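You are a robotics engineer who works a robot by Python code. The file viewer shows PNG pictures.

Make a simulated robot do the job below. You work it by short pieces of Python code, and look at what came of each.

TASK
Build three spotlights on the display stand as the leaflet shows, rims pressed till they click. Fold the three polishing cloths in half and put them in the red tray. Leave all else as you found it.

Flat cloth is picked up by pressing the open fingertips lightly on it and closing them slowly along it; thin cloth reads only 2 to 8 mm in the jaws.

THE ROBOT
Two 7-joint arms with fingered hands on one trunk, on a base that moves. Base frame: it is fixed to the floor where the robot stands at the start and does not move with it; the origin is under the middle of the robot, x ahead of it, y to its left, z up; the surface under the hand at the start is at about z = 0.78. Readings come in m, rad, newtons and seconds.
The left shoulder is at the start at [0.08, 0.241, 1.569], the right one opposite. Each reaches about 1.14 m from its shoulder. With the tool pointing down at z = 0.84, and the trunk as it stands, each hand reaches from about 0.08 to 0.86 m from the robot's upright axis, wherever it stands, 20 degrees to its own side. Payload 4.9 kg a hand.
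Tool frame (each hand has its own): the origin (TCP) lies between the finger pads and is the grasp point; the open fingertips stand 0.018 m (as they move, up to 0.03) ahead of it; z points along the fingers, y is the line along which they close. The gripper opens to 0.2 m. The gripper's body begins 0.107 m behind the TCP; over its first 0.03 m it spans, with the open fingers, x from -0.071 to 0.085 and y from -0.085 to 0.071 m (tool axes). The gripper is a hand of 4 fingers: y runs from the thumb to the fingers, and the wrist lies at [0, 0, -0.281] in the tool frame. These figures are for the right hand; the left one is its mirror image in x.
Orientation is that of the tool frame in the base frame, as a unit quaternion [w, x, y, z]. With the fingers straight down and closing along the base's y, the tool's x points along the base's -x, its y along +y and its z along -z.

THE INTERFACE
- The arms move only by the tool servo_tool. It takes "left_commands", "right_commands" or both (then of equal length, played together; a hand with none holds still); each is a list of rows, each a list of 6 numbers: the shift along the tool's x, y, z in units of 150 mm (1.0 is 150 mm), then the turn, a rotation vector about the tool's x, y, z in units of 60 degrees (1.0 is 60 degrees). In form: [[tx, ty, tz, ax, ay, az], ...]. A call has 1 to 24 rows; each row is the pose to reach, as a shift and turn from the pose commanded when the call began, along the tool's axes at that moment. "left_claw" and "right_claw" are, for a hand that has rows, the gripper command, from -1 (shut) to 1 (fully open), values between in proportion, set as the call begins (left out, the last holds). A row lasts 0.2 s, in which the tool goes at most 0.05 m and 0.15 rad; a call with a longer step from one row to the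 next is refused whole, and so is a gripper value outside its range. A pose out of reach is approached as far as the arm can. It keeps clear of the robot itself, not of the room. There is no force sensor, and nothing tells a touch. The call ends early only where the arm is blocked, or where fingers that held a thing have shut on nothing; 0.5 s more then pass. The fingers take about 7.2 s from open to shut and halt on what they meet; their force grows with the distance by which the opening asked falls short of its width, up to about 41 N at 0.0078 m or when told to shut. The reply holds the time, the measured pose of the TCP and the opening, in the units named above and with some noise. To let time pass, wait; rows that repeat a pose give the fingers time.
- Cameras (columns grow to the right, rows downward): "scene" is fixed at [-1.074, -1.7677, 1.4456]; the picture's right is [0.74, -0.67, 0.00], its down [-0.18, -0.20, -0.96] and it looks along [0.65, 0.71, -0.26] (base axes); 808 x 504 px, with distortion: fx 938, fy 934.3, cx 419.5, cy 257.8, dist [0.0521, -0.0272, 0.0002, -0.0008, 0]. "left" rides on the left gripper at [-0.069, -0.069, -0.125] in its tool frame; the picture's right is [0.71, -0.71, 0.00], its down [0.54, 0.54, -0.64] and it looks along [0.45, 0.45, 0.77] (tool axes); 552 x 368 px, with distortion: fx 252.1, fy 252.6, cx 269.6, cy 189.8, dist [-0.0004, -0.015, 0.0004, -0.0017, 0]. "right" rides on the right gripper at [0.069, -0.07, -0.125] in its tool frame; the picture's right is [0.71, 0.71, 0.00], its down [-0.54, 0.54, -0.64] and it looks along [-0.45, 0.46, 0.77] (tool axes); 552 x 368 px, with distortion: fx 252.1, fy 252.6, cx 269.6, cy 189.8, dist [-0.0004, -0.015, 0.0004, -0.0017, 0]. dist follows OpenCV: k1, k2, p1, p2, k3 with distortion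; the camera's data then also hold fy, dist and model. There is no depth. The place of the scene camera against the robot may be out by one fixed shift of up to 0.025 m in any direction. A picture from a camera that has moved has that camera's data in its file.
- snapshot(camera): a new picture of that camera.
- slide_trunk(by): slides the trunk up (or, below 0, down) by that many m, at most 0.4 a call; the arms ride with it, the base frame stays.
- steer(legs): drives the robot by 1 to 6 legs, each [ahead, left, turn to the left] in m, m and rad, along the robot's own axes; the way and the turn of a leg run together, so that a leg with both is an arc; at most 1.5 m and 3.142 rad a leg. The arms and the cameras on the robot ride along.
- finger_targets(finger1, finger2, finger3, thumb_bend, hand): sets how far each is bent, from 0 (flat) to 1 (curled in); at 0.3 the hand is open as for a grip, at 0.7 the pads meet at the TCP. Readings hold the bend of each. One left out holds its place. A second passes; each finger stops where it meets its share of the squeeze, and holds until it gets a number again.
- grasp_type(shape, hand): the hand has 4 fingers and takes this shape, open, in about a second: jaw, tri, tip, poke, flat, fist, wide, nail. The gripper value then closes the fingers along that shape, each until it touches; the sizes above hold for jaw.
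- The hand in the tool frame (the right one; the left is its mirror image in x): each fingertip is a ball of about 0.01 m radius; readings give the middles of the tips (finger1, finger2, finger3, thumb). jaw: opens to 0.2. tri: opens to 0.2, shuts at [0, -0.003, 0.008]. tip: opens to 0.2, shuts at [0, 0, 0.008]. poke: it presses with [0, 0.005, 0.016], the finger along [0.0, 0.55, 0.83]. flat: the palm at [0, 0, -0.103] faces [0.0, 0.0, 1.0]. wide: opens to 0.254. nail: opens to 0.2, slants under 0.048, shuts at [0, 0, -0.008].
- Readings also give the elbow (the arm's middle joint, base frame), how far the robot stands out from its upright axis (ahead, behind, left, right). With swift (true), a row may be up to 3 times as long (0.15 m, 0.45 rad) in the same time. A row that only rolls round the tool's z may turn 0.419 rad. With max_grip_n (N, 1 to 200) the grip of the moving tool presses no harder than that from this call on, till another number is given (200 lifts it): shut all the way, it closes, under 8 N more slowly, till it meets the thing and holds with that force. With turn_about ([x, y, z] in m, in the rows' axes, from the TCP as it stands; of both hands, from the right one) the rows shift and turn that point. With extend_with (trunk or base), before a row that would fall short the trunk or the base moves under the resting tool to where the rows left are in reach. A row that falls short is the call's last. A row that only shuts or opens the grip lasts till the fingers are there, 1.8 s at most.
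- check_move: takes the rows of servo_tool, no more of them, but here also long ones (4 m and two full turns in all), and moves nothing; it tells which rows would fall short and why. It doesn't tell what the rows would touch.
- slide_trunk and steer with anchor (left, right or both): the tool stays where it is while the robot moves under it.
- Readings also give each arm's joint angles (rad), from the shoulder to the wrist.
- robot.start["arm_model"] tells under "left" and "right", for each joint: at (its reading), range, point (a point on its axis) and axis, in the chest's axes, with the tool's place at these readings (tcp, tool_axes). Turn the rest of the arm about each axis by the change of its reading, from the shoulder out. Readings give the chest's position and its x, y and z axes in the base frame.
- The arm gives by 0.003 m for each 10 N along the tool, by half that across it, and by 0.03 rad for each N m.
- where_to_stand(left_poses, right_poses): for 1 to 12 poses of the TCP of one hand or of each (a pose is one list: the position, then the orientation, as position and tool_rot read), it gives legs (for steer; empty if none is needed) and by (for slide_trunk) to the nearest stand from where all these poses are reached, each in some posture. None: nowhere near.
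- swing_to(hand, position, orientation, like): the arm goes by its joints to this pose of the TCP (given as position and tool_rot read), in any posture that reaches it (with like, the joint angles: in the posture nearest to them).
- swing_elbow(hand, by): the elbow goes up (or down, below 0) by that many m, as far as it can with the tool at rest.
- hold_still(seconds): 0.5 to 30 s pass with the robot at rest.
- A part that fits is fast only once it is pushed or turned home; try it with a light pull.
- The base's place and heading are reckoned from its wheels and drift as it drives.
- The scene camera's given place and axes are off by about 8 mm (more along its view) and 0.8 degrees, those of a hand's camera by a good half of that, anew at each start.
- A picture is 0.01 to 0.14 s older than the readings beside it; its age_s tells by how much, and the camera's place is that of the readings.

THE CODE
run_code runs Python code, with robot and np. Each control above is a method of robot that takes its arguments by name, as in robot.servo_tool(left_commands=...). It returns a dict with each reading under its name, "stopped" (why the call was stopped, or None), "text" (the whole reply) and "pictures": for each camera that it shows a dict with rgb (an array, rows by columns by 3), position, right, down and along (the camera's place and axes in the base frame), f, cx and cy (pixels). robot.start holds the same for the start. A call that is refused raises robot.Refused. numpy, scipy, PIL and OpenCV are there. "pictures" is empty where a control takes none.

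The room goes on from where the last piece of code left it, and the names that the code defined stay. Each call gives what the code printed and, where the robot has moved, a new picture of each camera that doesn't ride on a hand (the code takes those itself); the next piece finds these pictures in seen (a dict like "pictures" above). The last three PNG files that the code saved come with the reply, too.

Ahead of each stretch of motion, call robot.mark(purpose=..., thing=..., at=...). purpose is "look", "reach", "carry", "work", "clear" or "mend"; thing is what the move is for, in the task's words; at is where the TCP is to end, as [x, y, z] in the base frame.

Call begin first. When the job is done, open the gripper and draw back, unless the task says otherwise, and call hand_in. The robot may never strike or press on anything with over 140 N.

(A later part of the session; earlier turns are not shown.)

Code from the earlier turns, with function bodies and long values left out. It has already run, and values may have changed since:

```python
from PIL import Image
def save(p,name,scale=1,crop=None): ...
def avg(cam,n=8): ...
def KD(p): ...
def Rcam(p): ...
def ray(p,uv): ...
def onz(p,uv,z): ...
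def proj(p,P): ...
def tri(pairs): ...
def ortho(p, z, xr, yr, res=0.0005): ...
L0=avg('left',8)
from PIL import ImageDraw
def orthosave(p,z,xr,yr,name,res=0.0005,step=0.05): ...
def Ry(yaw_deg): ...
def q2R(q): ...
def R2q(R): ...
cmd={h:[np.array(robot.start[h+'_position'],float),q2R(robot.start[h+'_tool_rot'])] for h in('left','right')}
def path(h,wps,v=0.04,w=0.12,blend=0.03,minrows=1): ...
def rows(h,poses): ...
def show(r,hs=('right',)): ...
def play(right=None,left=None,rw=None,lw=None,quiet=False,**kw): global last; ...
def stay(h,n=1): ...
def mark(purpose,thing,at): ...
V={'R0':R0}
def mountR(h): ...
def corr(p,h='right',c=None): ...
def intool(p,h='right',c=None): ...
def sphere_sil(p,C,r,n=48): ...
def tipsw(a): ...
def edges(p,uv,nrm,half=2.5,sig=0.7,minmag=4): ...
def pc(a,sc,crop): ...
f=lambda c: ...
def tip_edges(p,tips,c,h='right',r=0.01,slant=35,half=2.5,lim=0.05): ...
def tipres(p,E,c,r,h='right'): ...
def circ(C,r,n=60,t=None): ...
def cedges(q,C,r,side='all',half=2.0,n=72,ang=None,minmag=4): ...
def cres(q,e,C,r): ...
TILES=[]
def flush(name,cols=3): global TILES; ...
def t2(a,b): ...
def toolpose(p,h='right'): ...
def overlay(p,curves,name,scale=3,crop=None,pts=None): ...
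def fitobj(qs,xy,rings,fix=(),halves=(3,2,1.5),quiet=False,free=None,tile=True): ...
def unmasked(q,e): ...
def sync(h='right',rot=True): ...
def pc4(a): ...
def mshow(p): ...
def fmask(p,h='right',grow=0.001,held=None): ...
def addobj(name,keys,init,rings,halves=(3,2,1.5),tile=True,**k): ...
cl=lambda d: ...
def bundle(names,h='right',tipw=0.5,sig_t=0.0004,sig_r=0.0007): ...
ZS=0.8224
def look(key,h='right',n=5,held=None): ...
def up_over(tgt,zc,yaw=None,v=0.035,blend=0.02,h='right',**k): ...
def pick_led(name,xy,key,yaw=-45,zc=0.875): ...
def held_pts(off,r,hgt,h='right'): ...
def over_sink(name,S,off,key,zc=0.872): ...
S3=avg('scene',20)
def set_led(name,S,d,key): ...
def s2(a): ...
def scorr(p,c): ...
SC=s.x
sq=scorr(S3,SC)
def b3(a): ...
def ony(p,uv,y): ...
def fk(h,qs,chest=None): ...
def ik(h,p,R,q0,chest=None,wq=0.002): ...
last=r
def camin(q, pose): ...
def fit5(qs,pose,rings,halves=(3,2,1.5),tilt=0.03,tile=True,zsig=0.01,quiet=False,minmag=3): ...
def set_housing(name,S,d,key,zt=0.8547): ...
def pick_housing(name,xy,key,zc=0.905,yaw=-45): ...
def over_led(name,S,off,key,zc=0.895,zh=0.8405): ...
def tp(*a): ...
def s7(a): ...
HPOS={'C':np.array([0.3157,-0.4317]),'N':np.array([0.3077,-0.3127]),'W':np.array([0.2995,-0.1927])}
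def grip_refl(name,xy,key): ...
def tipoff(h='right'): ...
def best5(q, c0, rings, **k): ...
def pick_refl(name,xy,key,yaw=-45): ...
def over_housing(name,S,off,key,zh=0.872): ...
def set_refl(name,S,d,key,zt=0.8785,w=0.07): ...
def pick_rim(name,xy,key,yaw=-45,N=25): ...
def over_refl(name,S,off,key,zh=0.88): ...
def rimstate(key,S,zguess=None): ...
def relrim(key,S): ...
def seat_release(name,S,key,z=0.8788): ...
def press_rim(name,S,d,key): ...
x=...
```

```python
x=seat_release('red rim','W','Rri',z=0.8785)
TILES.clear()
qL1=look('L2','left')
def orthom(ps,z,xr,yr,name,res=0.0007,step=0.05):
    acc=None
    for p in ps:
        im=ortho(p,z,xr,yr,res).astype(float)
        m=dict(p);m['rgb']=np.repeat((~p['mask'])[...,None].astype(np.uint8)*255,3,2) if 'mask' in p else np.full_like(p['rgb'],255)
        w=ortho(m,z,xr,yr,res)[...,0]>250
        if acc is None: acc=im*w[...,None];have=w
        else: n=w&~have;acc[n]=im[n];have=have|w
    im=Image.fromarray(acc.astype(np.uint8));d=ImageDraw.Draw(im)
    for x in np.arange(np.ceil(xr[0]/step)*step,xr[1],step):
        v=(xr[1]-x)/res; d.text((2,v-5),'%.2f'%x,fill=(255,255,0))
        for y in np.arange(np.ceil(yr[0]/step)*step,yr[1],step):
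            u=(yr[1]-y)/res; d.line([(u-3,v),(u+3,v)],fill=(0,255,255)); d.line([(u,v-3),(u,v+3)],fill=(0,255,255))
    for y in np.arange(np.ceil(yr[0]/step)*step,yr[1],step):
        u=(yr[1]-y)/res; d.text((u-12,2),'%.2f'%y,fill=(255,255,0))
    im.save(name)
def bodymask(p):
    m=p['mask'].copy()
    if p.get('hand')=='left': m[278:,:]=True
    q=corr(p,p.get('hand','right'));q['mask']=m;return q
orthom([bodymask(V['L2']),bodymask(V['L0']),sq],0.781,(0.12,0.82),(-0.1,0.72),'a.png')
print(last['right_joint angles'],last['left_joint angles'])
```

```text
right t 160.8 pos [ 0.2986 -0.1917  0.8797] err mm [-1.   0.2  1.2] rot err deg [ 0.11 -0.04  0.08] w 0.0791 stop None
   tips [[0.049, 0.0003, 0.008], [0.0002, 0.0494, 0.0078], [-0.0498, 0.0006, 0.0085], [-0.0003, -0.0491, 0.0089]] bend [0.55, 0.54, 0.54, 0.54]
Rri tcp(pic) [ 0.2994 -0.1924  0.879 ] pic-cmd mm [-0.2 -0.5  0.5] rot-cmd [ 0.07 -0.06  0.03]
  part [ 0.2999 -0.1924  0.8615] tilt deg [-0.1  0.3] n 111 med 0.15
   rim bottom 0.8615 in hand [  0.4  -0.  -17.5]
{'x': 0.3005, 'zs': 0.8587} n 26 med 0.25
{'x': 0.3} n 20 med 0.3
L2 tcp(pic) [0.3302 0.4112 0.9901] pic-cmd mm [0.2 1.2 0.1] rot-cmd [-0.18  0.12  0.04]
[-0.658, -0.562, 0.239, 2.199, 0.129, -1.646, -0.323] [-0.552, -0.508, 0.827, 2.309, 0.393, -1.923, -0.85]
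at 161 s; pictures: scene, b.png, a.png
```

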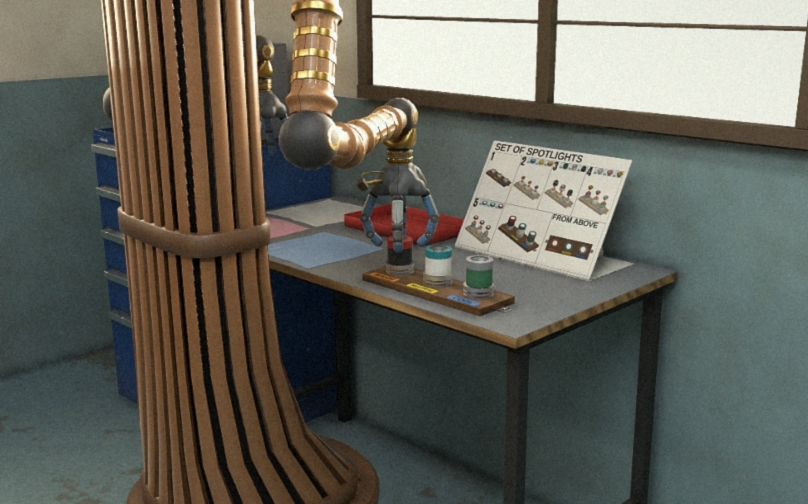

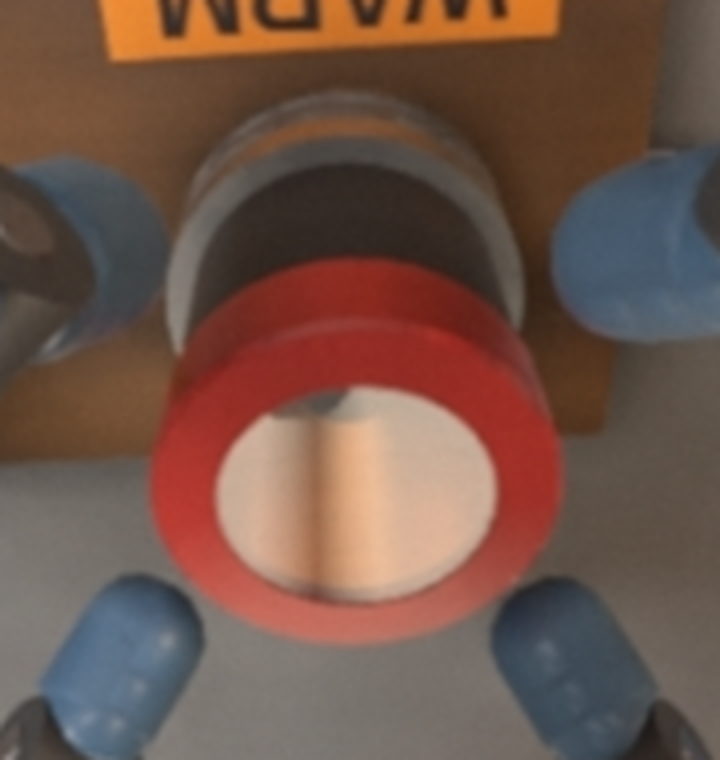

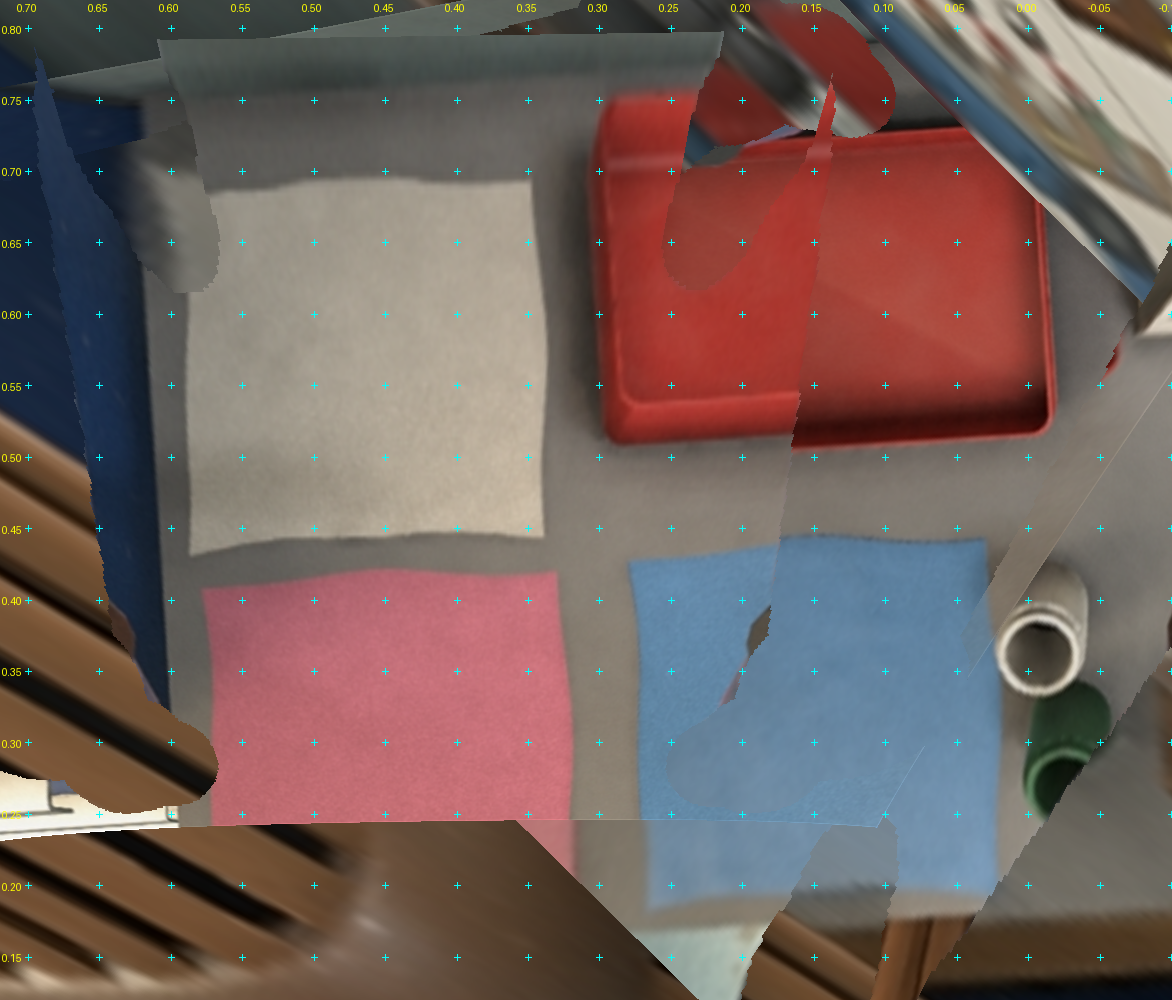

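```python
YR,YL=-42.5,-132.5
def P7(p,y): return [float(v) for v in p]+R2q(Ry(y))
LP=[(0.310,0.237,0.797),(0.289,0.535,0.797),(0.289,0.535,0.93),(0.559,0.555,0.797),(0.559,0.555,0.95),(0.53,0.233,0.95),(0.652,0.235,0.805)]
RP=[(0.318,0.061,0.797),(0.297,0.359,0.797),(0.297,0.359,0.93),(0.567,0.379,0.797),(0.567,0.379,0.95),(0.538,0.057,0.95),(0.66,0.059,0.805)]
print(robot.where_to_stand(left_poses=[P7(p,YL) for p in LP],right_poses=[P7(p,YR) for p in RP])['text'])
for bx,by,dz in[(-0.012,0.2,0),(-0.012,0.25,0),(-0.03,0.26,-0.03)]:
    ch=(np.array([bx+0.003,by,1.569+dz]),np.eye(3));print('base',bx,by,dz)
    for h,PP,y in(('left',LP,YL),('right',RP,YR)):
        for p in PP:
            q_,e=ik(h,np.array(p),Ry(y),np.array(last[h+'_joint angles']),ch);print(' ',h,p,np.round(q_,2),round(e,4),'elbow',np.round(fk(h,q_,ch)[2][3],2))
print('wall',onz(sq,(700,455),0.),onz(sq,(400,418),0.),onz(sq,(800,490),0.))
save(S3,'b.png',2)
```

```text
legs: [[0.075, 0.075, 0.0], [0.0, 0.0, 0.262]]
by: -0.2
base -0.012 0.2 0
  left (0.31, 0.237, 0.797) [-0.86 -0.3   0.11  1.85  0.03 -1.55  0.01] 0.0 elbow [0.01 0.52 1.13]
  left (0.289, 0.535, 0.797) [-0.51 -0.59  0.44  1.97  0.24 -1.43 -0.64] 0.0 elbow [-0.11  0.57  1.18]
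  left (0.289, 0.535, 0.93) [-0.5  -0.62  0.51  2.29  0.29 -1.73 -0.62] 0.0 elbow [-0.12  0.57  1.18]
  left (0.559, 0.555, 0.797) [-0.41  0.15  0.74  1.43 -0.1  -1.54 -1.06] 0.0 elbow [0.17 0.43 1.13]
  left (0.559, 0.555, 0.95) [-0.4   0.17  0.71  1.78 -0.12 -1.91 -1.08] 0.0 elbow [0.18 0.43 1.13]
  left (0.53, 0.233, 0.95) [-0.87  0.16  0.5   1.77 -0.08 -1.91 -0.39] 0.0 elbow [0.15 0.37 1.13]
  left (0.652, 0.235, 0.805) [-0.63  0.43  0.48  1.05 -0.2  -1.44 -0.53] 0.0001 elbow [0.26 0.33 1.18]
  right (0.318, 0.061, 0.797) [-0.7  -0.42  0.19  1.92  0.08 -1.51 -0.31] 0.0 elbow [-0.04 -0.14  1.15]
  right (0.297, 0.359, 0.797) [-0.98  0.01 -0.07  1.55  0.   -1.56  0.22] 0.0 elbow [0.09 0.   1.12]
  right (0.297, 0.359, 0.93) [-0.98  0.02 -0.07  1.86  0.01 -1.88  0.22] 0.0 elbow [0.1  0.01 1.12]
  right (0.567, 0.379, 0.797) [-0.75  0.51  0.11  0.87 -0.05 -1.37 -0.16] 0.0001 elbow [0.26 0.13 1.2 ]
  right (0.567, 0.379, 0.95) [-0.77  0.47  0.11  1.31 -0.05 -1.77 -0.17] 0.0 elbow [0.24 0.12 1.19]
  right (0.538, 0.057, 0.95) [-0.5   0.08  0.32  1.84 -0.03 -1.92 -0.66] 0.0 elbow [ 0.14 -0.01  1.13]
  right (0.66, 0.059, 0.805) [-0.32  0.36  0.23  1.13 -0.08 -1.48 -0.72] 0.0 elbow [0.26 0.01 1.17]
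base -0.012 0.25 0
  left (0.31, 0.237, 0.797) [-0.95 -0.23  0.1   1.78  0.02 -1.56  0.11] 0.0 elbow [0.04 0.55 1.12]
  left (0.289, 0.535, 0.797) [-0.54 -0.58  0.35  1.98  0.19 -1.44 -0.53] 0.0 elbow [-0.11  0.61  1.17]
  left (0.289, 0.535, 0.93) [-0.54 -0.61  0.41  2.31  0.23 -1.75 -0.51] 0.0 elbow [-0.12  0.62  1.18]
  left (0.559, 0.555, 0.797) [-0.51  0.12  0.72  1.46 -0.08 -1.55 -0.94] 0.0 elbow [0.15 0.48 1.13]
  left (0.559, 0.555, 0.95) [-0.5   0.14  0.69  1.8  -0.1  -1.91 -0.96] 0.0 elbow [0.17 0.47 1.13]
  left (0.53, 0.233, 0.95) [-0.91  0.21  0.46  1.7  -0.1  -1.89 -0.32] 0.0 elbow [0.16 0.4  1.14]
  left (0.652, 0.235, 0.805) [-0.66  0.49  0.45  0.96 -0.21 -1.41 -0.45] 0.0001 elbow [0.27 0.36 1.19]
  right (0.318, 0.061, 0.797) [-0.68 -0.47  0.27  1.94  0.13 -1.49 -0.4 ] 0.0 elbow [-0.06 -0.1   1.15]
  right (0.297, 0.359, 0.797) [-0.91 -0.09 -0.07  1.65 -0.   -1.57  0.15] 0.0 elbow [0.07 0.02 1.12]
  right (0.297, 0.359, 0.93) [-0.92 -0.07 -0.07  1.96 -0.   -1.89  0.15] 0.0 elbow [0.07 0.02 1.12]
  right (0.567, 0.379, 0.797) [-0.71  0.41  0.13  1.02 -0.05 -1.43 -0.23] 0.0001 elbow [0.24 0.15 1.18]
  right (0.567, 0.379, 0.95) [-0.72  0.39  0.12  1.42 -0.04 -1.81 -0.23] 0.0 elbow [0.23 0.15 1.17]
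  right (0.538, 0.057, 0.95) [-0.45  0.07  0.37  1.86 -0.02 -1.92 -0.76] 0.0 elbow [0.14 0.03 1.13]
  right (0.66, 0.059, 0.805) [-0.25  0.34  0.26  1.15 -0.08 -1.49 -0.81] 0.0 elbow [0.25 0.05 1.16]
base -0.03 0.26 -0.03
  left (0.31, 0.237, 0.797) [-0.98 -0.19  0.15  1.82  0.03 -1.64  0.09] 0.0 elbow [0.03 0.54 1.09]
  left (0.289, 0.535, 0.797) [-0.57 -0.55  0.37  2.04  0.19 -1.53 -0.5 ] 0.0 elbow [-0.11  0.62  1.14]
  left (0.289, 0.535, 0.93) [-0.58 -0.55  0.45  2.35  0.23 -1.85 -0.49] 0.0 elbow [-0.11  0.63  1.14]
  left (0.559, 0.555, 0.797) [-0.49  0.16  0.69  1.49 -0.1  -1.61 -0.94] 0.0 elbow [0.15 0.48 1.1 ]
  left (0.559, 0.555, 0.95) [-0.67  0.25  0.91  1.81 -0.22 -1.96 -1.05] 0.0001 elbow [0.18 0.44 1.11]
  left (0.53, 0.233, 0.95) [-0.89  0.28  0.46  1.69 -0.13 -1.94 -0.34] 0.0 elbow [0.16 0.39 1.12]
  left (0.652, 0.235, 0.805) [-0.65  0.53  0.43  0.96 -0.22 -1.46 -0.45] 0.0001 elbow [0.27 0.36 1.17]
  right (0.318, 0.061, 0.797) [-0.68 -0.45  0.32  2.    0.14 -1.57 -0.44] 0.0 elbow [-0.07 -0.09  1.12]
  right (0.297, 0.359, 0.797) [-0.89 -0.09 -0.05  1.73 -0.   -1.64  0.11] 0.0 elbow [0.05 0.03 1.09]
  right (0.297, 0.359, 0.93) [-0.91 -0.05 -0.03  2.01  0.   -1.96  0.11] 0.0015 elbow [0.06 0.04 1.09]
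  right (0.567, 0.379, 0.797) [-0.69  0.42  0.13  1.08 -0.05 -1.5  -0.26] 0.0 elbow [0.22 0.16 1.15]
  right (0.567, 0.379, 0.95) [-0.69  0.42  0.12  1.45 -0.05 -1.87 -0.26] 0.0 elbow [0.22 0.16 1.15]
  right (0.538, 0.057, 0.95) [-1.09  0.26  1.18  1.87 -0.26 -1.96 -1.01] 0.0002 elbow [0.15 0.12 1.11]
  right (0.66, 0.059, 0.805) [-0.23  0.37  0.25  1.18 -0.09 -1.54 -0.83] 0.0 elbow [0.25 0.06 1.14]
wall [ 1.39133518 -0.36695472  0.        ] [0.87052026 0.47487788 0.        ] [ 1.41785132 -0.67812034  0.        ]
at 161 s; pictures: scene, b.png
```

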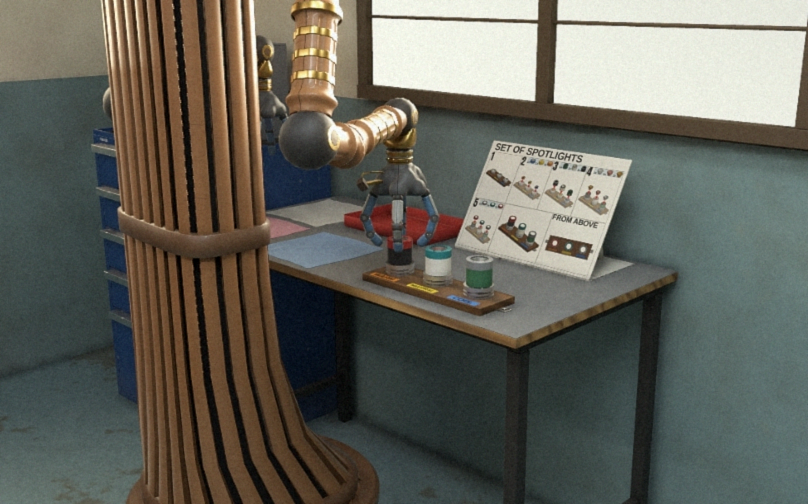

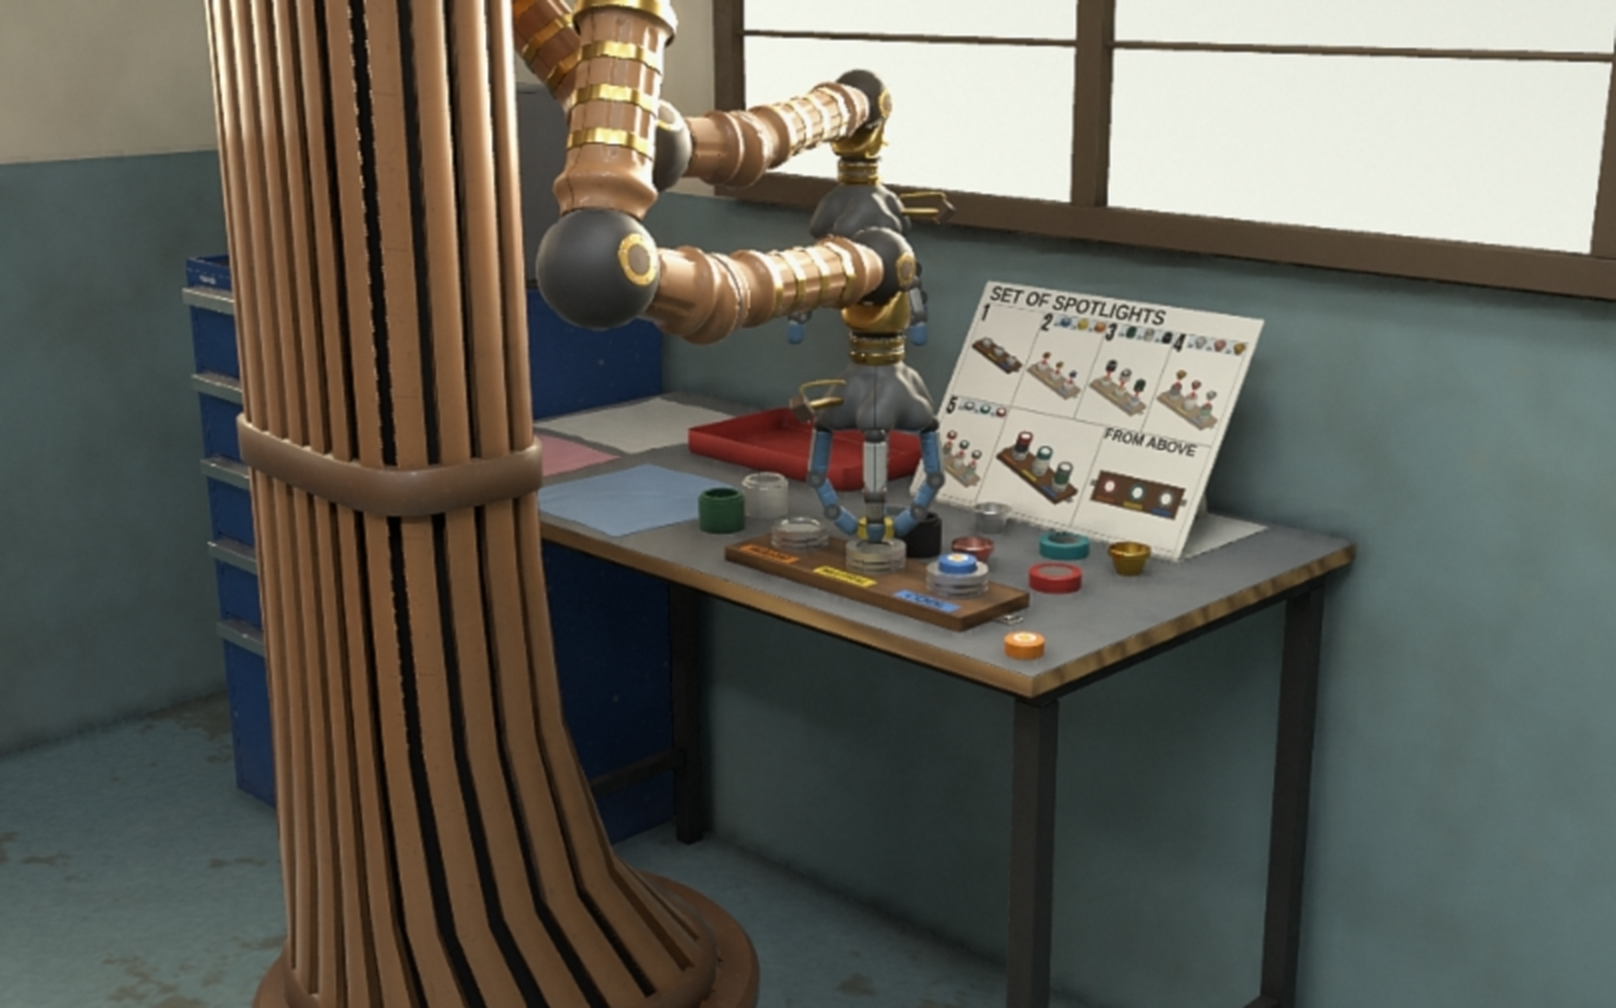

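```python
mark('reach','blue polishing cloth',[0.318,0.061,0.80])
c=cmd['right'][0]
pr=path('right',[([c[0],c[1],0.915],None),([0.325,-0.19,0.925],Ry(YR))],v=0.012,blend=0.01,minrows=14)
pl=path('left',[([0.31,0.265,0.925],Ry(YL))],minrows=14)
play(right=pr,left=pl,rw=0.07,lw=0.07)
qa=look('Ba','left');save(qa,'a.png',2)
r=robot.steer(legs=[[-0.012,0.23,0.0]],anchor='left');last=r;print(r['text'])
sync('left');sync('right')
qb=look('Bb','left');qc=look('Bbr','right');save(qb,'b.png',2);save(qc,'c.png',2)
```

```text
right t 164.6 pos [ 0.3237 -0.1897  0.9258] err mm [-1.3  0.3  0.8] rot err deg [0.15 0.07 0.05] w 0.0698 stop None
   tips [[0.0451, 0.0001, 0.01], [0.0007, 0.045, 0.0073], [-0.0448, -0.0006, 0.0075], [-0.0001, -0.0456, 0.0081]] bend [0.56, 0.56, 0.56, 0.56]
left t 164.6 pos [0.3101 0.2651 0.9252] err mm [0.1 0.1 0.2] rot err deg [ 0.05 -0.1  -0.21] w 0.0697 stop None
   tips [[-0.0443, -0.0004, 0.008], [0.0008, 0.044, 0.0082], [0.0432, -0.0001, 0.0082], [-0.0002, -0.0449, 0.0086]] bend [0.56, 0.56, 0.56, 0.56]
Ba tcp(pic) [0.3097 0.2655 0.9256] pic-cmd mm [-0.3  0.5  0.6] rot-cmd [-0.01 -0.15 -0.27]
clock: 169.7
left_position: [0.3087, 0.2632, 0.9245]
left_tool_rot: [-0.001, 0.916, 0.402, 0.002]
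left_width: 0.0697
left_shape: jaw
left_bend: [0.56, 0.56, 0.56, 0.56]
left_fingertips: [[-0.0443, -0.0004, 0.008], [0.0008, 0.044, 0.0082], [0.0432, -0.0001, 0.0082], [-0.0002, -0.0449, 0.0086]]
left_joint angles: [-0.641, -0.297, -0.054, 2.152, -0.019, -1.854, -0.061]
left_elbow: [-0.009, 0.521, 1.129]
right_position: [0.3113, 0.038, 0.9255]
right_tool_rot: [-0.002, 0.362, 0.932, 0.002]
right_width: 0.0698
right_shape: jaw
right_bend: [0.56, 0.56, 0.56, 0.56]
right_fingertips: [[0.0451, 0.0001, 0.01], [0.0007, 0.045, 0.0073], [-0.0448, -0.0006, 0.0075], [-0.0001, -0.0456, 0.0081]]
right_joint angles: [-0.668, -0.496, 0.295, 2.271, 0.147, -1.791, -0.389]
right_elbow: [-0.064, -0.133, 1.157]
trunk travel left (down, up): [-0.587, 0.253]
robot x, y, heading: [-0.011, 0.227, 0.002]
stands out: [0.4, 0.3, 0.38, 0.44]
chest position: [-0.0116, 0.2265, 1.5689]
chest axes: [[1.0, 0.0029, -0.0011], [-0.0029, 1.0, 0.0007], [0.0011, -0.0007, 1.0]]
Bb tcp(pic) [0.3082 0.2635 0.925 ] pic-cmd mm [0. 0. 0.] rot-cmd [0. 0. 0.]
Bbr tcp(pic) [0.312  0.0373 0.9247] pic-cmd mm [0. 0. 0.] rot-cmd [0. 0. 0.]
at 170 s; pictures: scene, a.png, b.png, c.png
```

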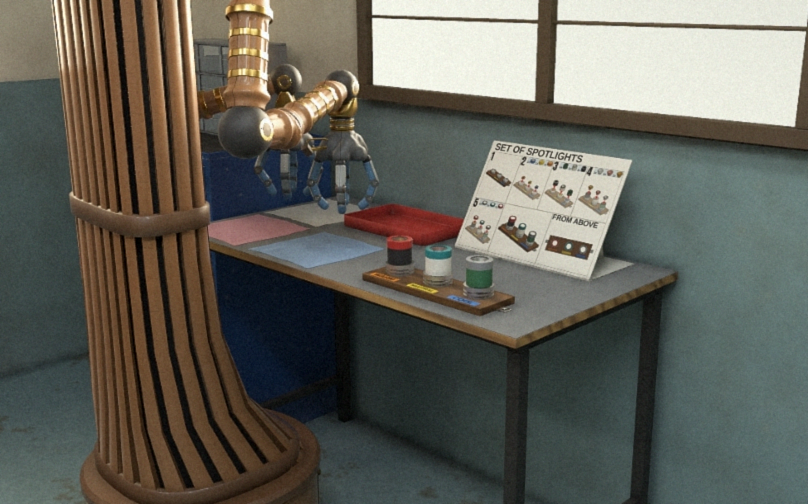

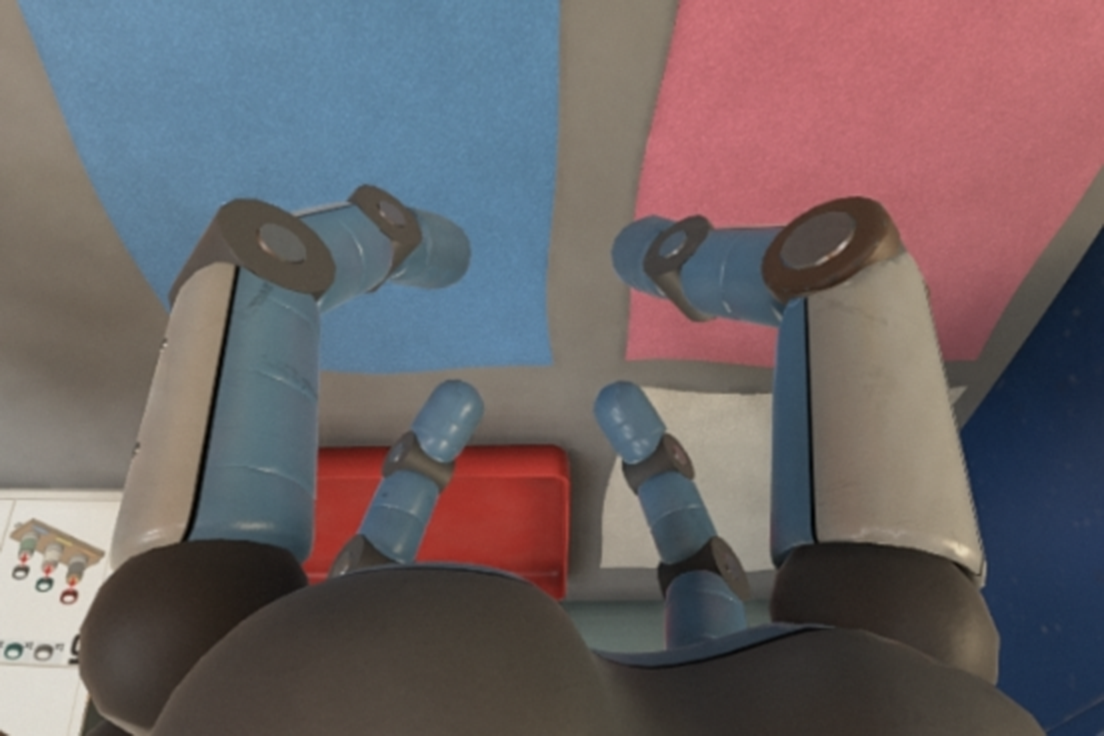

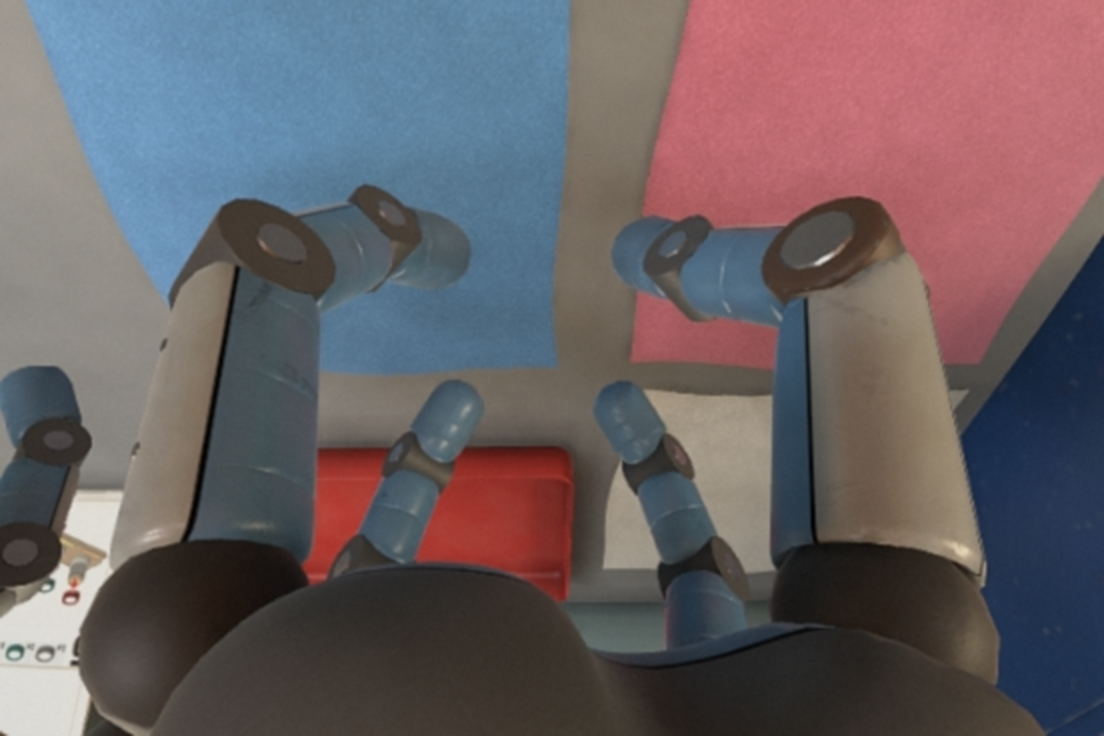

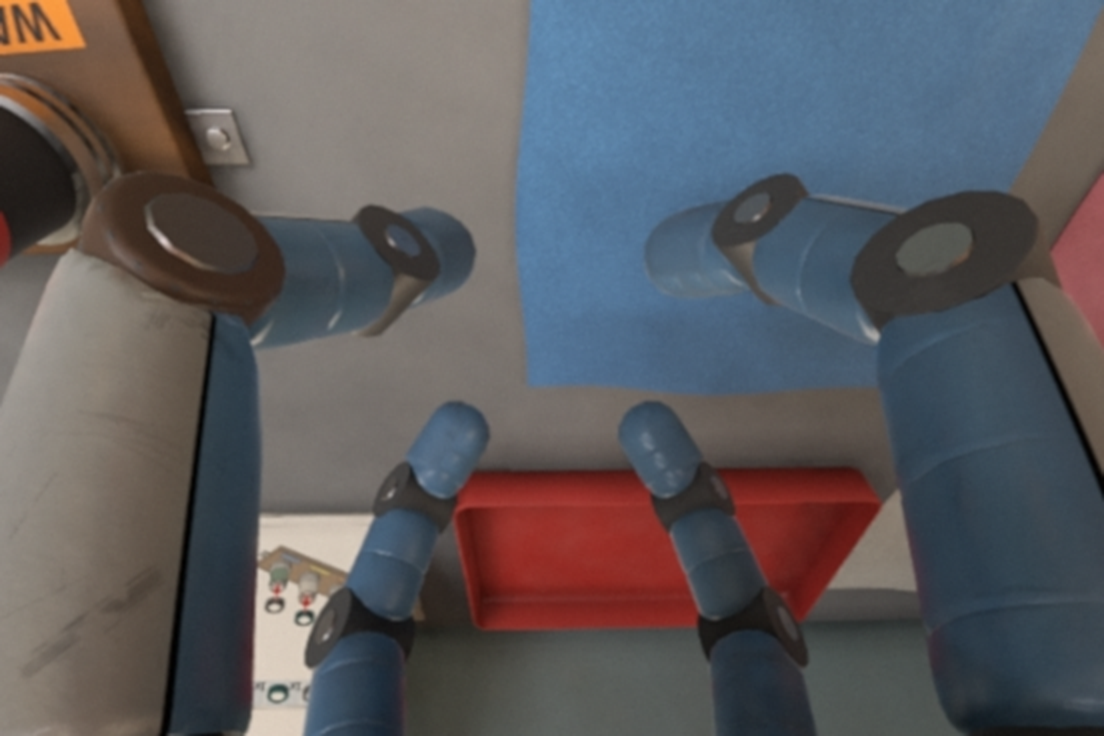

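```python
def p2(a): return pc(a,2,(0,0))
print('blue FL',onz(qa,p2((553,365)),0.781),onz(qb,p2((557,367)),0.781),'blue FR',onz(qc,p2((529,386)),0.781),onz(corr(V['Wa']),p2((648,411)),0.781))
print('pink FR',onz(qa,p2((626,359)),0.781),onz(qb,p2((630,361)),0.781),'FL',onz(qb,p2((980,363)),0.781))
print('beige NL',onz(qb,p2((968,390)),0.781),'FR',onz(qb,p2((604,568)),0.781))
print('screw',onz(qc,p2((219,137)),0.783),onz(corr(V['Ga']),p2((311,163)),0.783))
S6=avg('scene',12);sq6=scorr(S6,SC)
orthom([bodymask(V['Bb']),bodymask(V['Bbr']),sq6],0.781,(0.12,0.82),(-0.1,0.72),'a.png')
for z in(0.808,0.812,0.816):
    print(z,'tray NR',onz(qc,p2((457,510)),z),onz(corr(L0,'left'),p2((641,193)),z),'FR',onz(qc,p2((478,630)),z),'NL',onz(qc,p2((880,502)),z),onz(qb,p2((570,481)),z),onz(corr(L0,'left'),p2((385,443)),z))
orthom([bodymask(V['Bbr']),bodymask(V['Bb'])],0.812,(0.45,0.8),(-0.1,0.4),'b.png',0.0005)
orthom([bodymask(V['L0'])],0.812,(0.45,0.8),(-0.1,0.4),'c.png',0.0005)
```

```text
blue FL [0.42717815 0.28031881 0.781     ] [0.42658421 0.28169441 0.781     ] blue FR [0.43861789 0.03277925 0.781     ] [0.48023097 0.03858363 0.781     ]
pink FR [0.4193544  0.33071531 0.781     ] [0.41864024 0.33208501 0.781     ] FL [0.40720963 0.58053477 0.781     ]
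beige NL [0.43212424 0.58687213 0.781     ] FR [0.68983215 0.3502765  0.781     ]
screw [ 0.29236938 -0.11708262  0.783     ] [ 0.29433231 -0.12040055  0.783     ]
0.808 tray NR [ 0.5385751  -0.01648309  0.808     ] [ 0.53263518 -0.01689305  0.808     ] FR [ 0.73369529 -0.00561458  0.808     ] NL [0.5164095  0.29826655 0.808     ] [0.51731124 0.29782415 0.808     ] [0.51330372 0.29510536 0.808     ]
0.812 tray NR [ 0.53304535 -0.01573039  0.812     ] [ 0.53419918 -0.01731021  0.812     ] FR [ 0.72474655 -0.00505233  0.812     ] NL [0.51126814 0.29350406 0.812     ] [0.5123726  0.29719567 0.812     ] [0.5151059  0.29084399 0.812     ]
0.816 tray NR [ 0.5275156  -0.01497769  0.816     ] [ 0.53576317 -0.01772738  0.816     ] FR [ 0.71579782 -0.00449007  0.816     ] NL [0.50612678 0.28874157 0.816     ] [0.50743396 0.29656719 0.816     ] [0.51690808 0.28658261 0.816     ]
at 170 s; pictures: a.png, b.png, c.png
```

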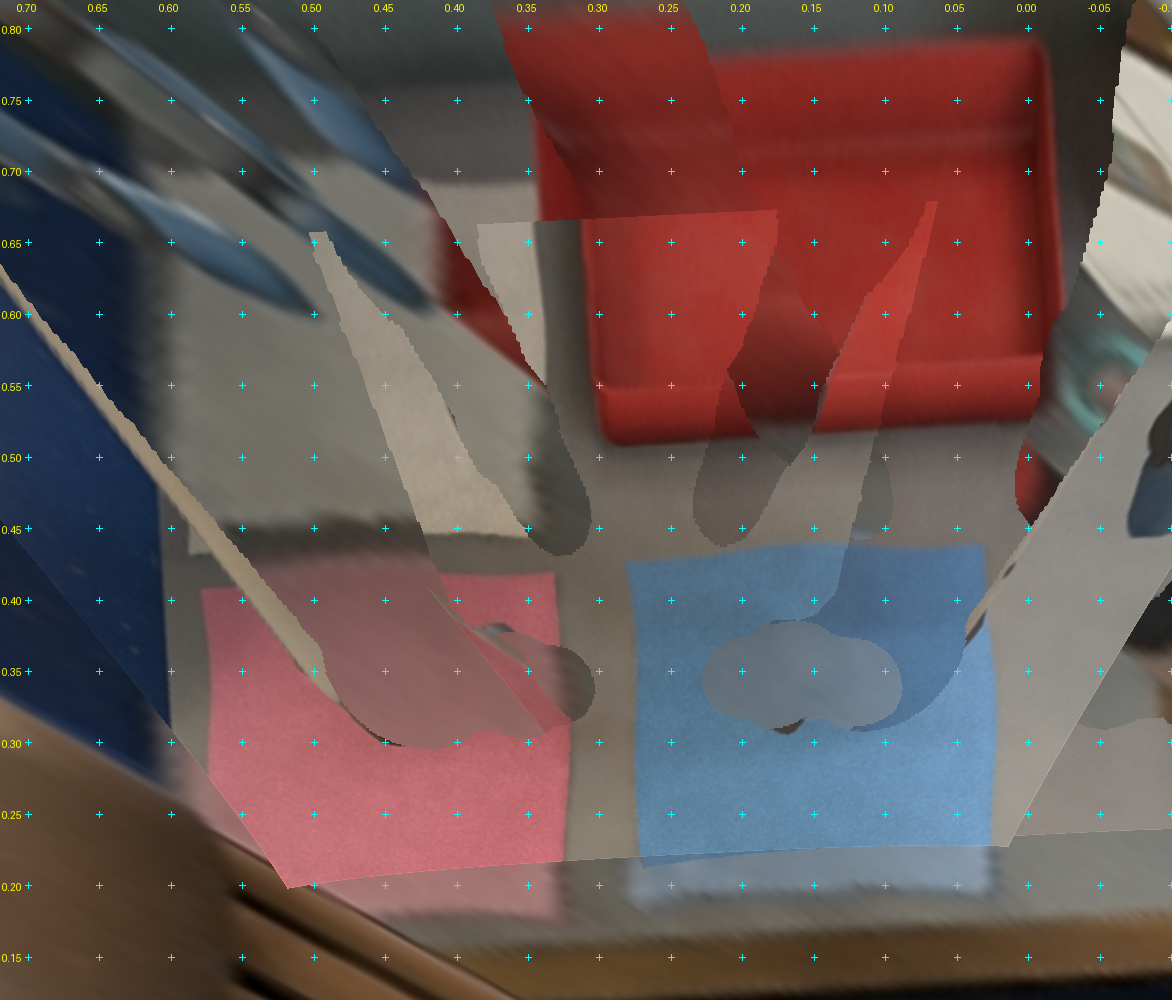

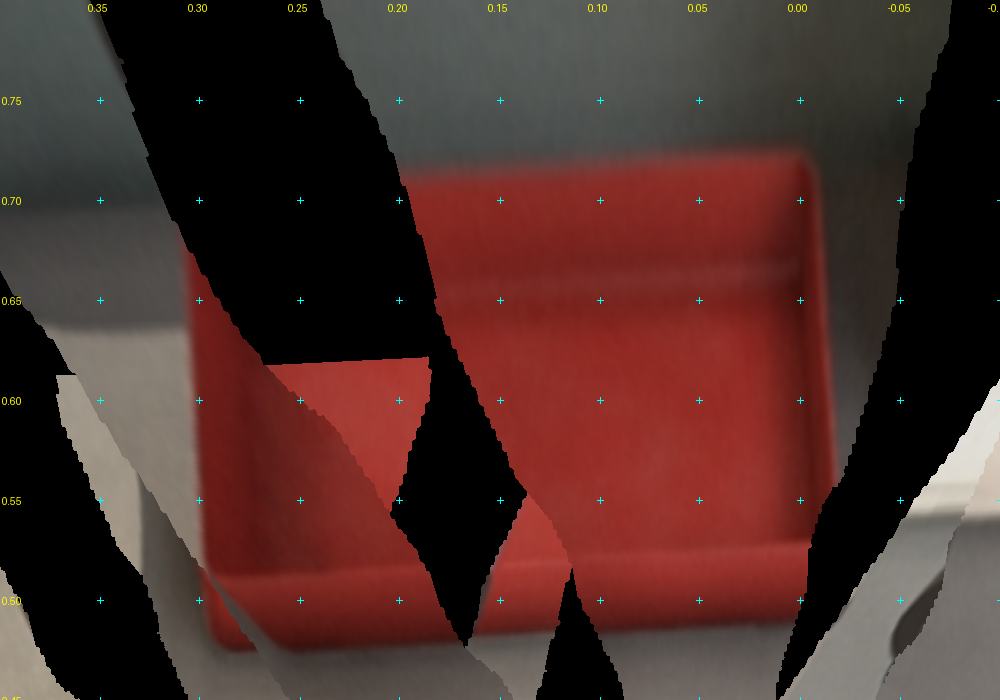

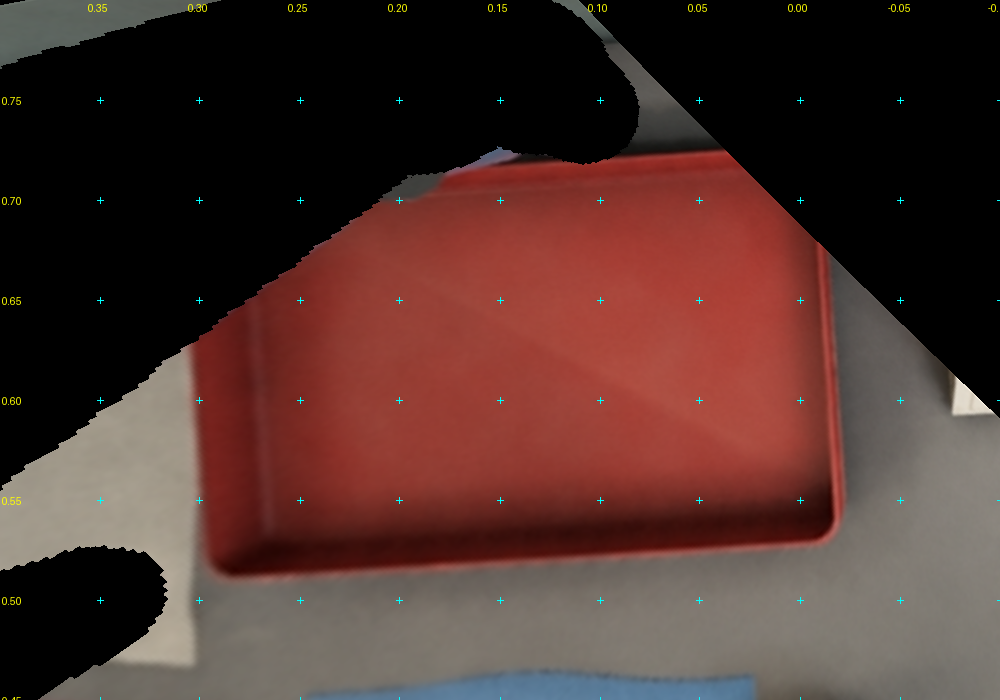

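```python
def same(a,b):
    # resample two pose lists to the same length
    n=max(len(a),len(b));return a+[a[-1]]*(n-len(a)),b+[b[-1]]*(n-len(b))
def path2(wr,wl,**k):
    n=max(len(path('right',wr,**k)),len(path('left',wl,**k)));k['minrows']=n
    return path('right',wr,**k),path('left',wl,**k)
def tail(pp,z,n):
    p,R=pp[-1];return pp+[(np.r_[p[:2],p[2]+(z-p[2])*s],R) for s in (np.arange(1,n+1)/n)**0.8]
def chk(pr,pl):
    for i in range(0,len(pr),24): pass
    idx=np.unique(np.linspace(0,len(pr)-1,min(24,len(pr))).round().astype(int))
    print(robot.check_move(right_commands=rows('right',[pr[i] for i in idx]),left_commands=rows('left',[pl[i] for i in idx]))['text'])
gr=np.array([0.3175,0.061]);gl=np.array([0.3100,0.239])
pr,pl=path2([([*gr,0.87],Ry(YR)),([*gr,0.811],None)],[([*gl,0.87],Ry(YL)),([*gl,0.812],None)],v=0.025,blend=0.015)
pr=tail(pr,0.7972,4);pl=tail(pl,0.7985,4)
chk(pr,pl)
```

```text
every row is in reach
left fingertips at the last pose, as now bent (base frame): [[0.281, 0.207, 0.79], [0.343, 0.21, 0.79], [0.34, 0.272, 0.79], [0.277, 0.27, 0.79]]
right fingertips at the last pose, as now bent (base frame): [[0.283, 0.093, 0.789], [0.347, 0.096, 0.79], [0.349, 0.032, 0.79], [0.286, 0.03, 0.79]]
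at 170 s; pictures: scene
```

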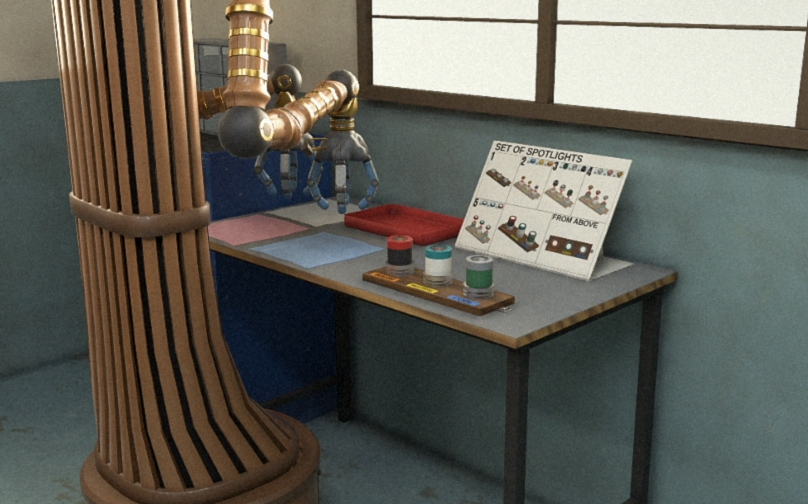

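```python
def look2(key,name='a.png'):
    a=look(key+'l','left',3);b=look(key+'r','right',3)
    im=Image.new('RGB',(1656,552))
    for i,q in enumerate((a,b)): im.paste(Image.fromarray(q['rgb']).rotate(180).resize((828,552),Image.BICUBIC),(828*i,0))
    im.save(name);return a,b
def scene_crop(name='s.png',crop=(200,150,480,290),sc=5):
    s_=avg('scene',8);save(s_,name,sc,crop);return scorr(s_,SC)
mark('reach','blue polishing cloth',[*gr,0.7972])
play(right=pr,left=pl)
look2('Bc');scene_crop();
```

```text
right t 171.8 pos [0.317  0.062  0.8003] err mm [-0.5  1.   3.1] rot err deg [0.15 0.07 0.05] w 0.07 stop None
   tips [[0.0451, 0.0001, 0.01], [0.0007, 0.045, 0.0073], [-0.0448, -0.0006, 0.0075], [-0.0001, -0.0456, 0.0081]] bend [0.56, 0.56, 0.56, 0.56]
left t 171.8 pos [0.3108 0.239  0.8   ] err mm [0.8 0.  1.5] rot err deg [ 0.09 -0.21 -0.11] w 0.07 stop None
   tips [[-0.0443, -0.0004, 0.008], [0.0008, 0.044, 0.0082], [0.0432, -0.0001, 0.0082], [-0.0002, -0.0449, 0.0086]] bend [0.56, 0.56, 0.56, 0.56]
Bcl tcp(pic) [0.3103 0.2393 0.8002] pic-cmd mm [0.3 0.3 1.7] rot-cmd [-0.   -0.25 -0.1 ]
Bcr tcp(pic) [0.3177 0.0614 0.7996] pic-cmd mm [0.2 0.4 2.4] rot-cmd [0.14 0.05 0.1 ]
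at 172 s; pictures: scene, a.png, s.png
```

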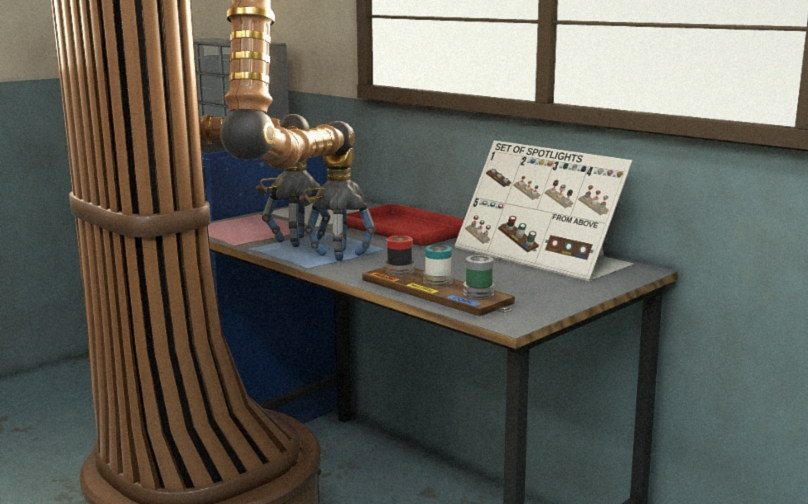

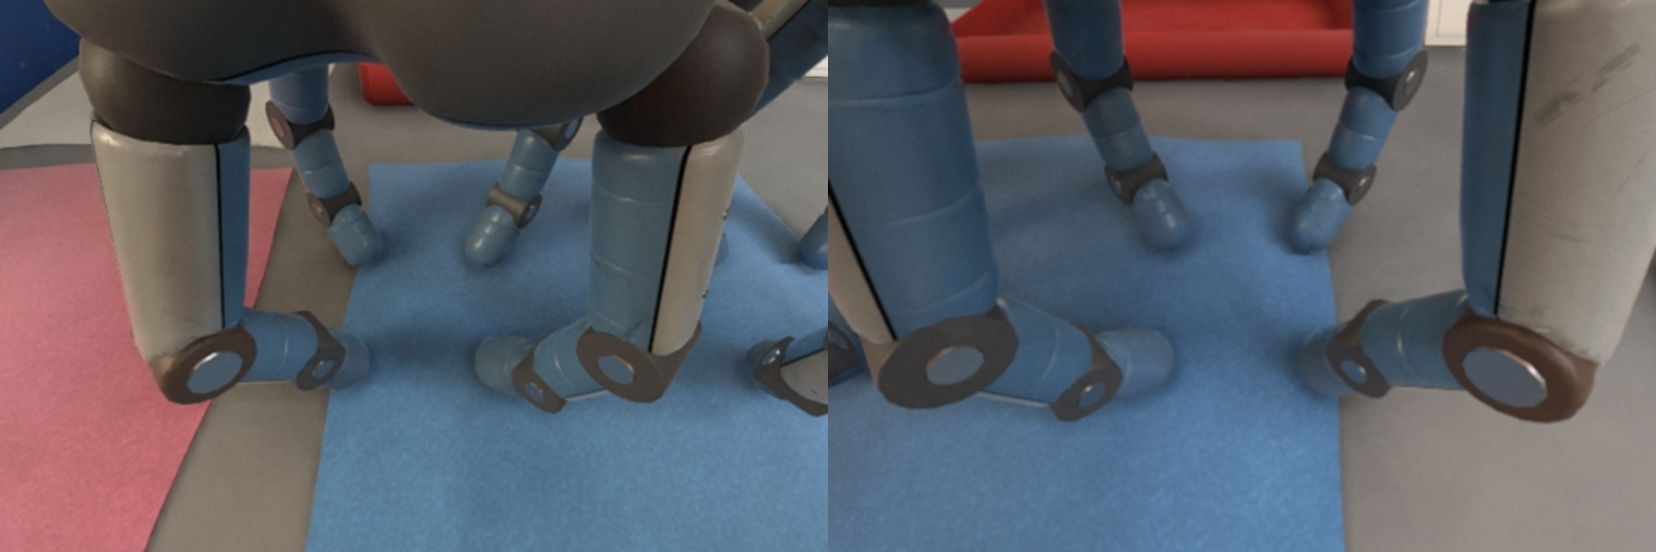

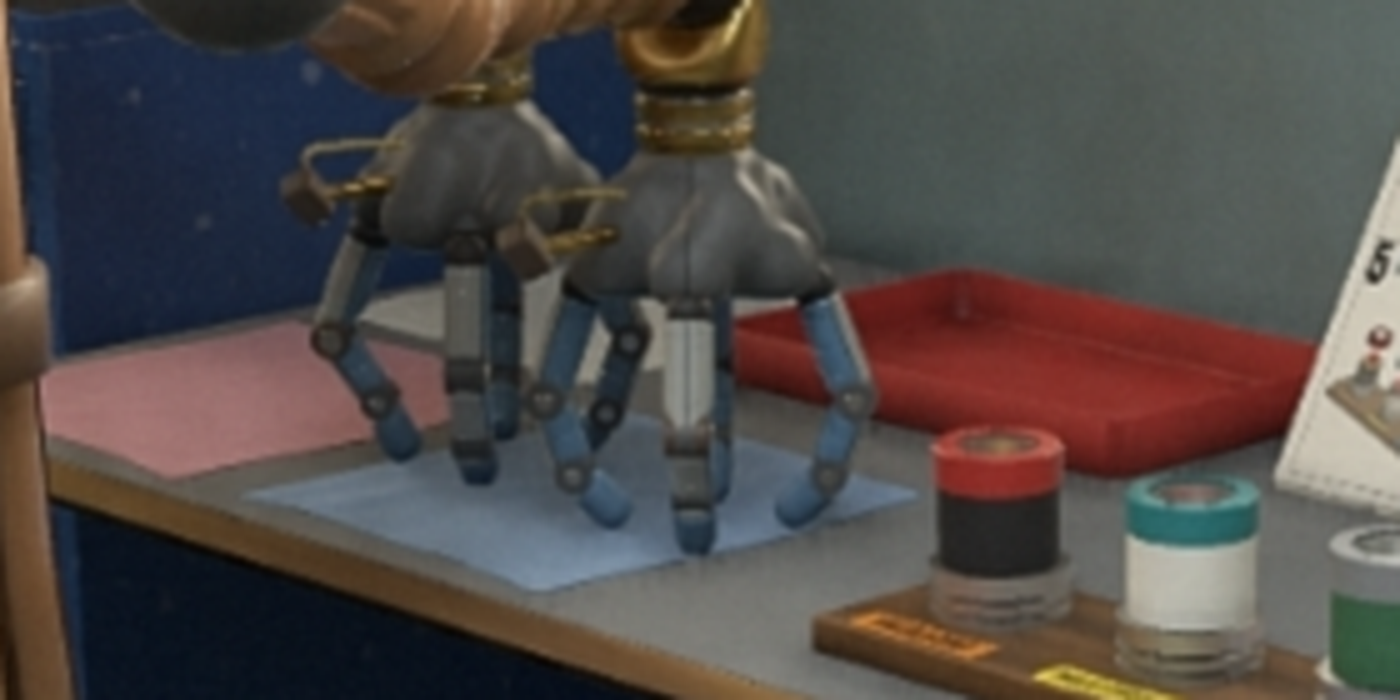

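```python
mark('work','blue polishing cloth',cmd['right'][0])
play(right=stay('right',10),left=stay('left',10),rw=0.0,lw=0.0,max_grip_n=20)
look2('Bd');scene_crop();
```

```text
right t 177.1 pos [0.3161 0.0623 0.7985] err mm [-1.4  1.3  1.3] rot err deg [0.04 0.11 0.05] w 0.0218 stop None
   tips [[0.0132, -0.0014, 0.0015], [-0.0007, 0.0053, 0.0006], [-0.0138, -0.0014, 0.0012], [0.0, -0.0102, 0.0031]] bend [0.71, 0.73, 0.71, 0.67]
left t 177.1 pos [0.3103 0.2389 0.7997] err mm [ 0.3 -0.1  1.2] rot err deg [ 0.05 -0.1  -0.11] w 0.0226 stop None
   tips [[-0.0153, 0.0017, 0.0061], [-0.0004, 0.0148, 0.001], [0.0046, 0.0016, 0.0046], [-0.0001, -0.0173, 0.0052]] bend [0.69, 0.71, 0.72, 0.65]
Bdl tcp(pic) [0.3097 0.2393 0.8002] pic-cmd mm [-0.3  0.3  1.7] rot-cmd [-0.02 -0.11 -0.12]
Bdr tcp(pic) [0.3168 0.0618 0.7978] pic-cmd mm [-0.7  0.8  0.6] rot-cmd [0.01 0.01 0.09]
at 177 s; pictures: scene, a.png, s.png
```

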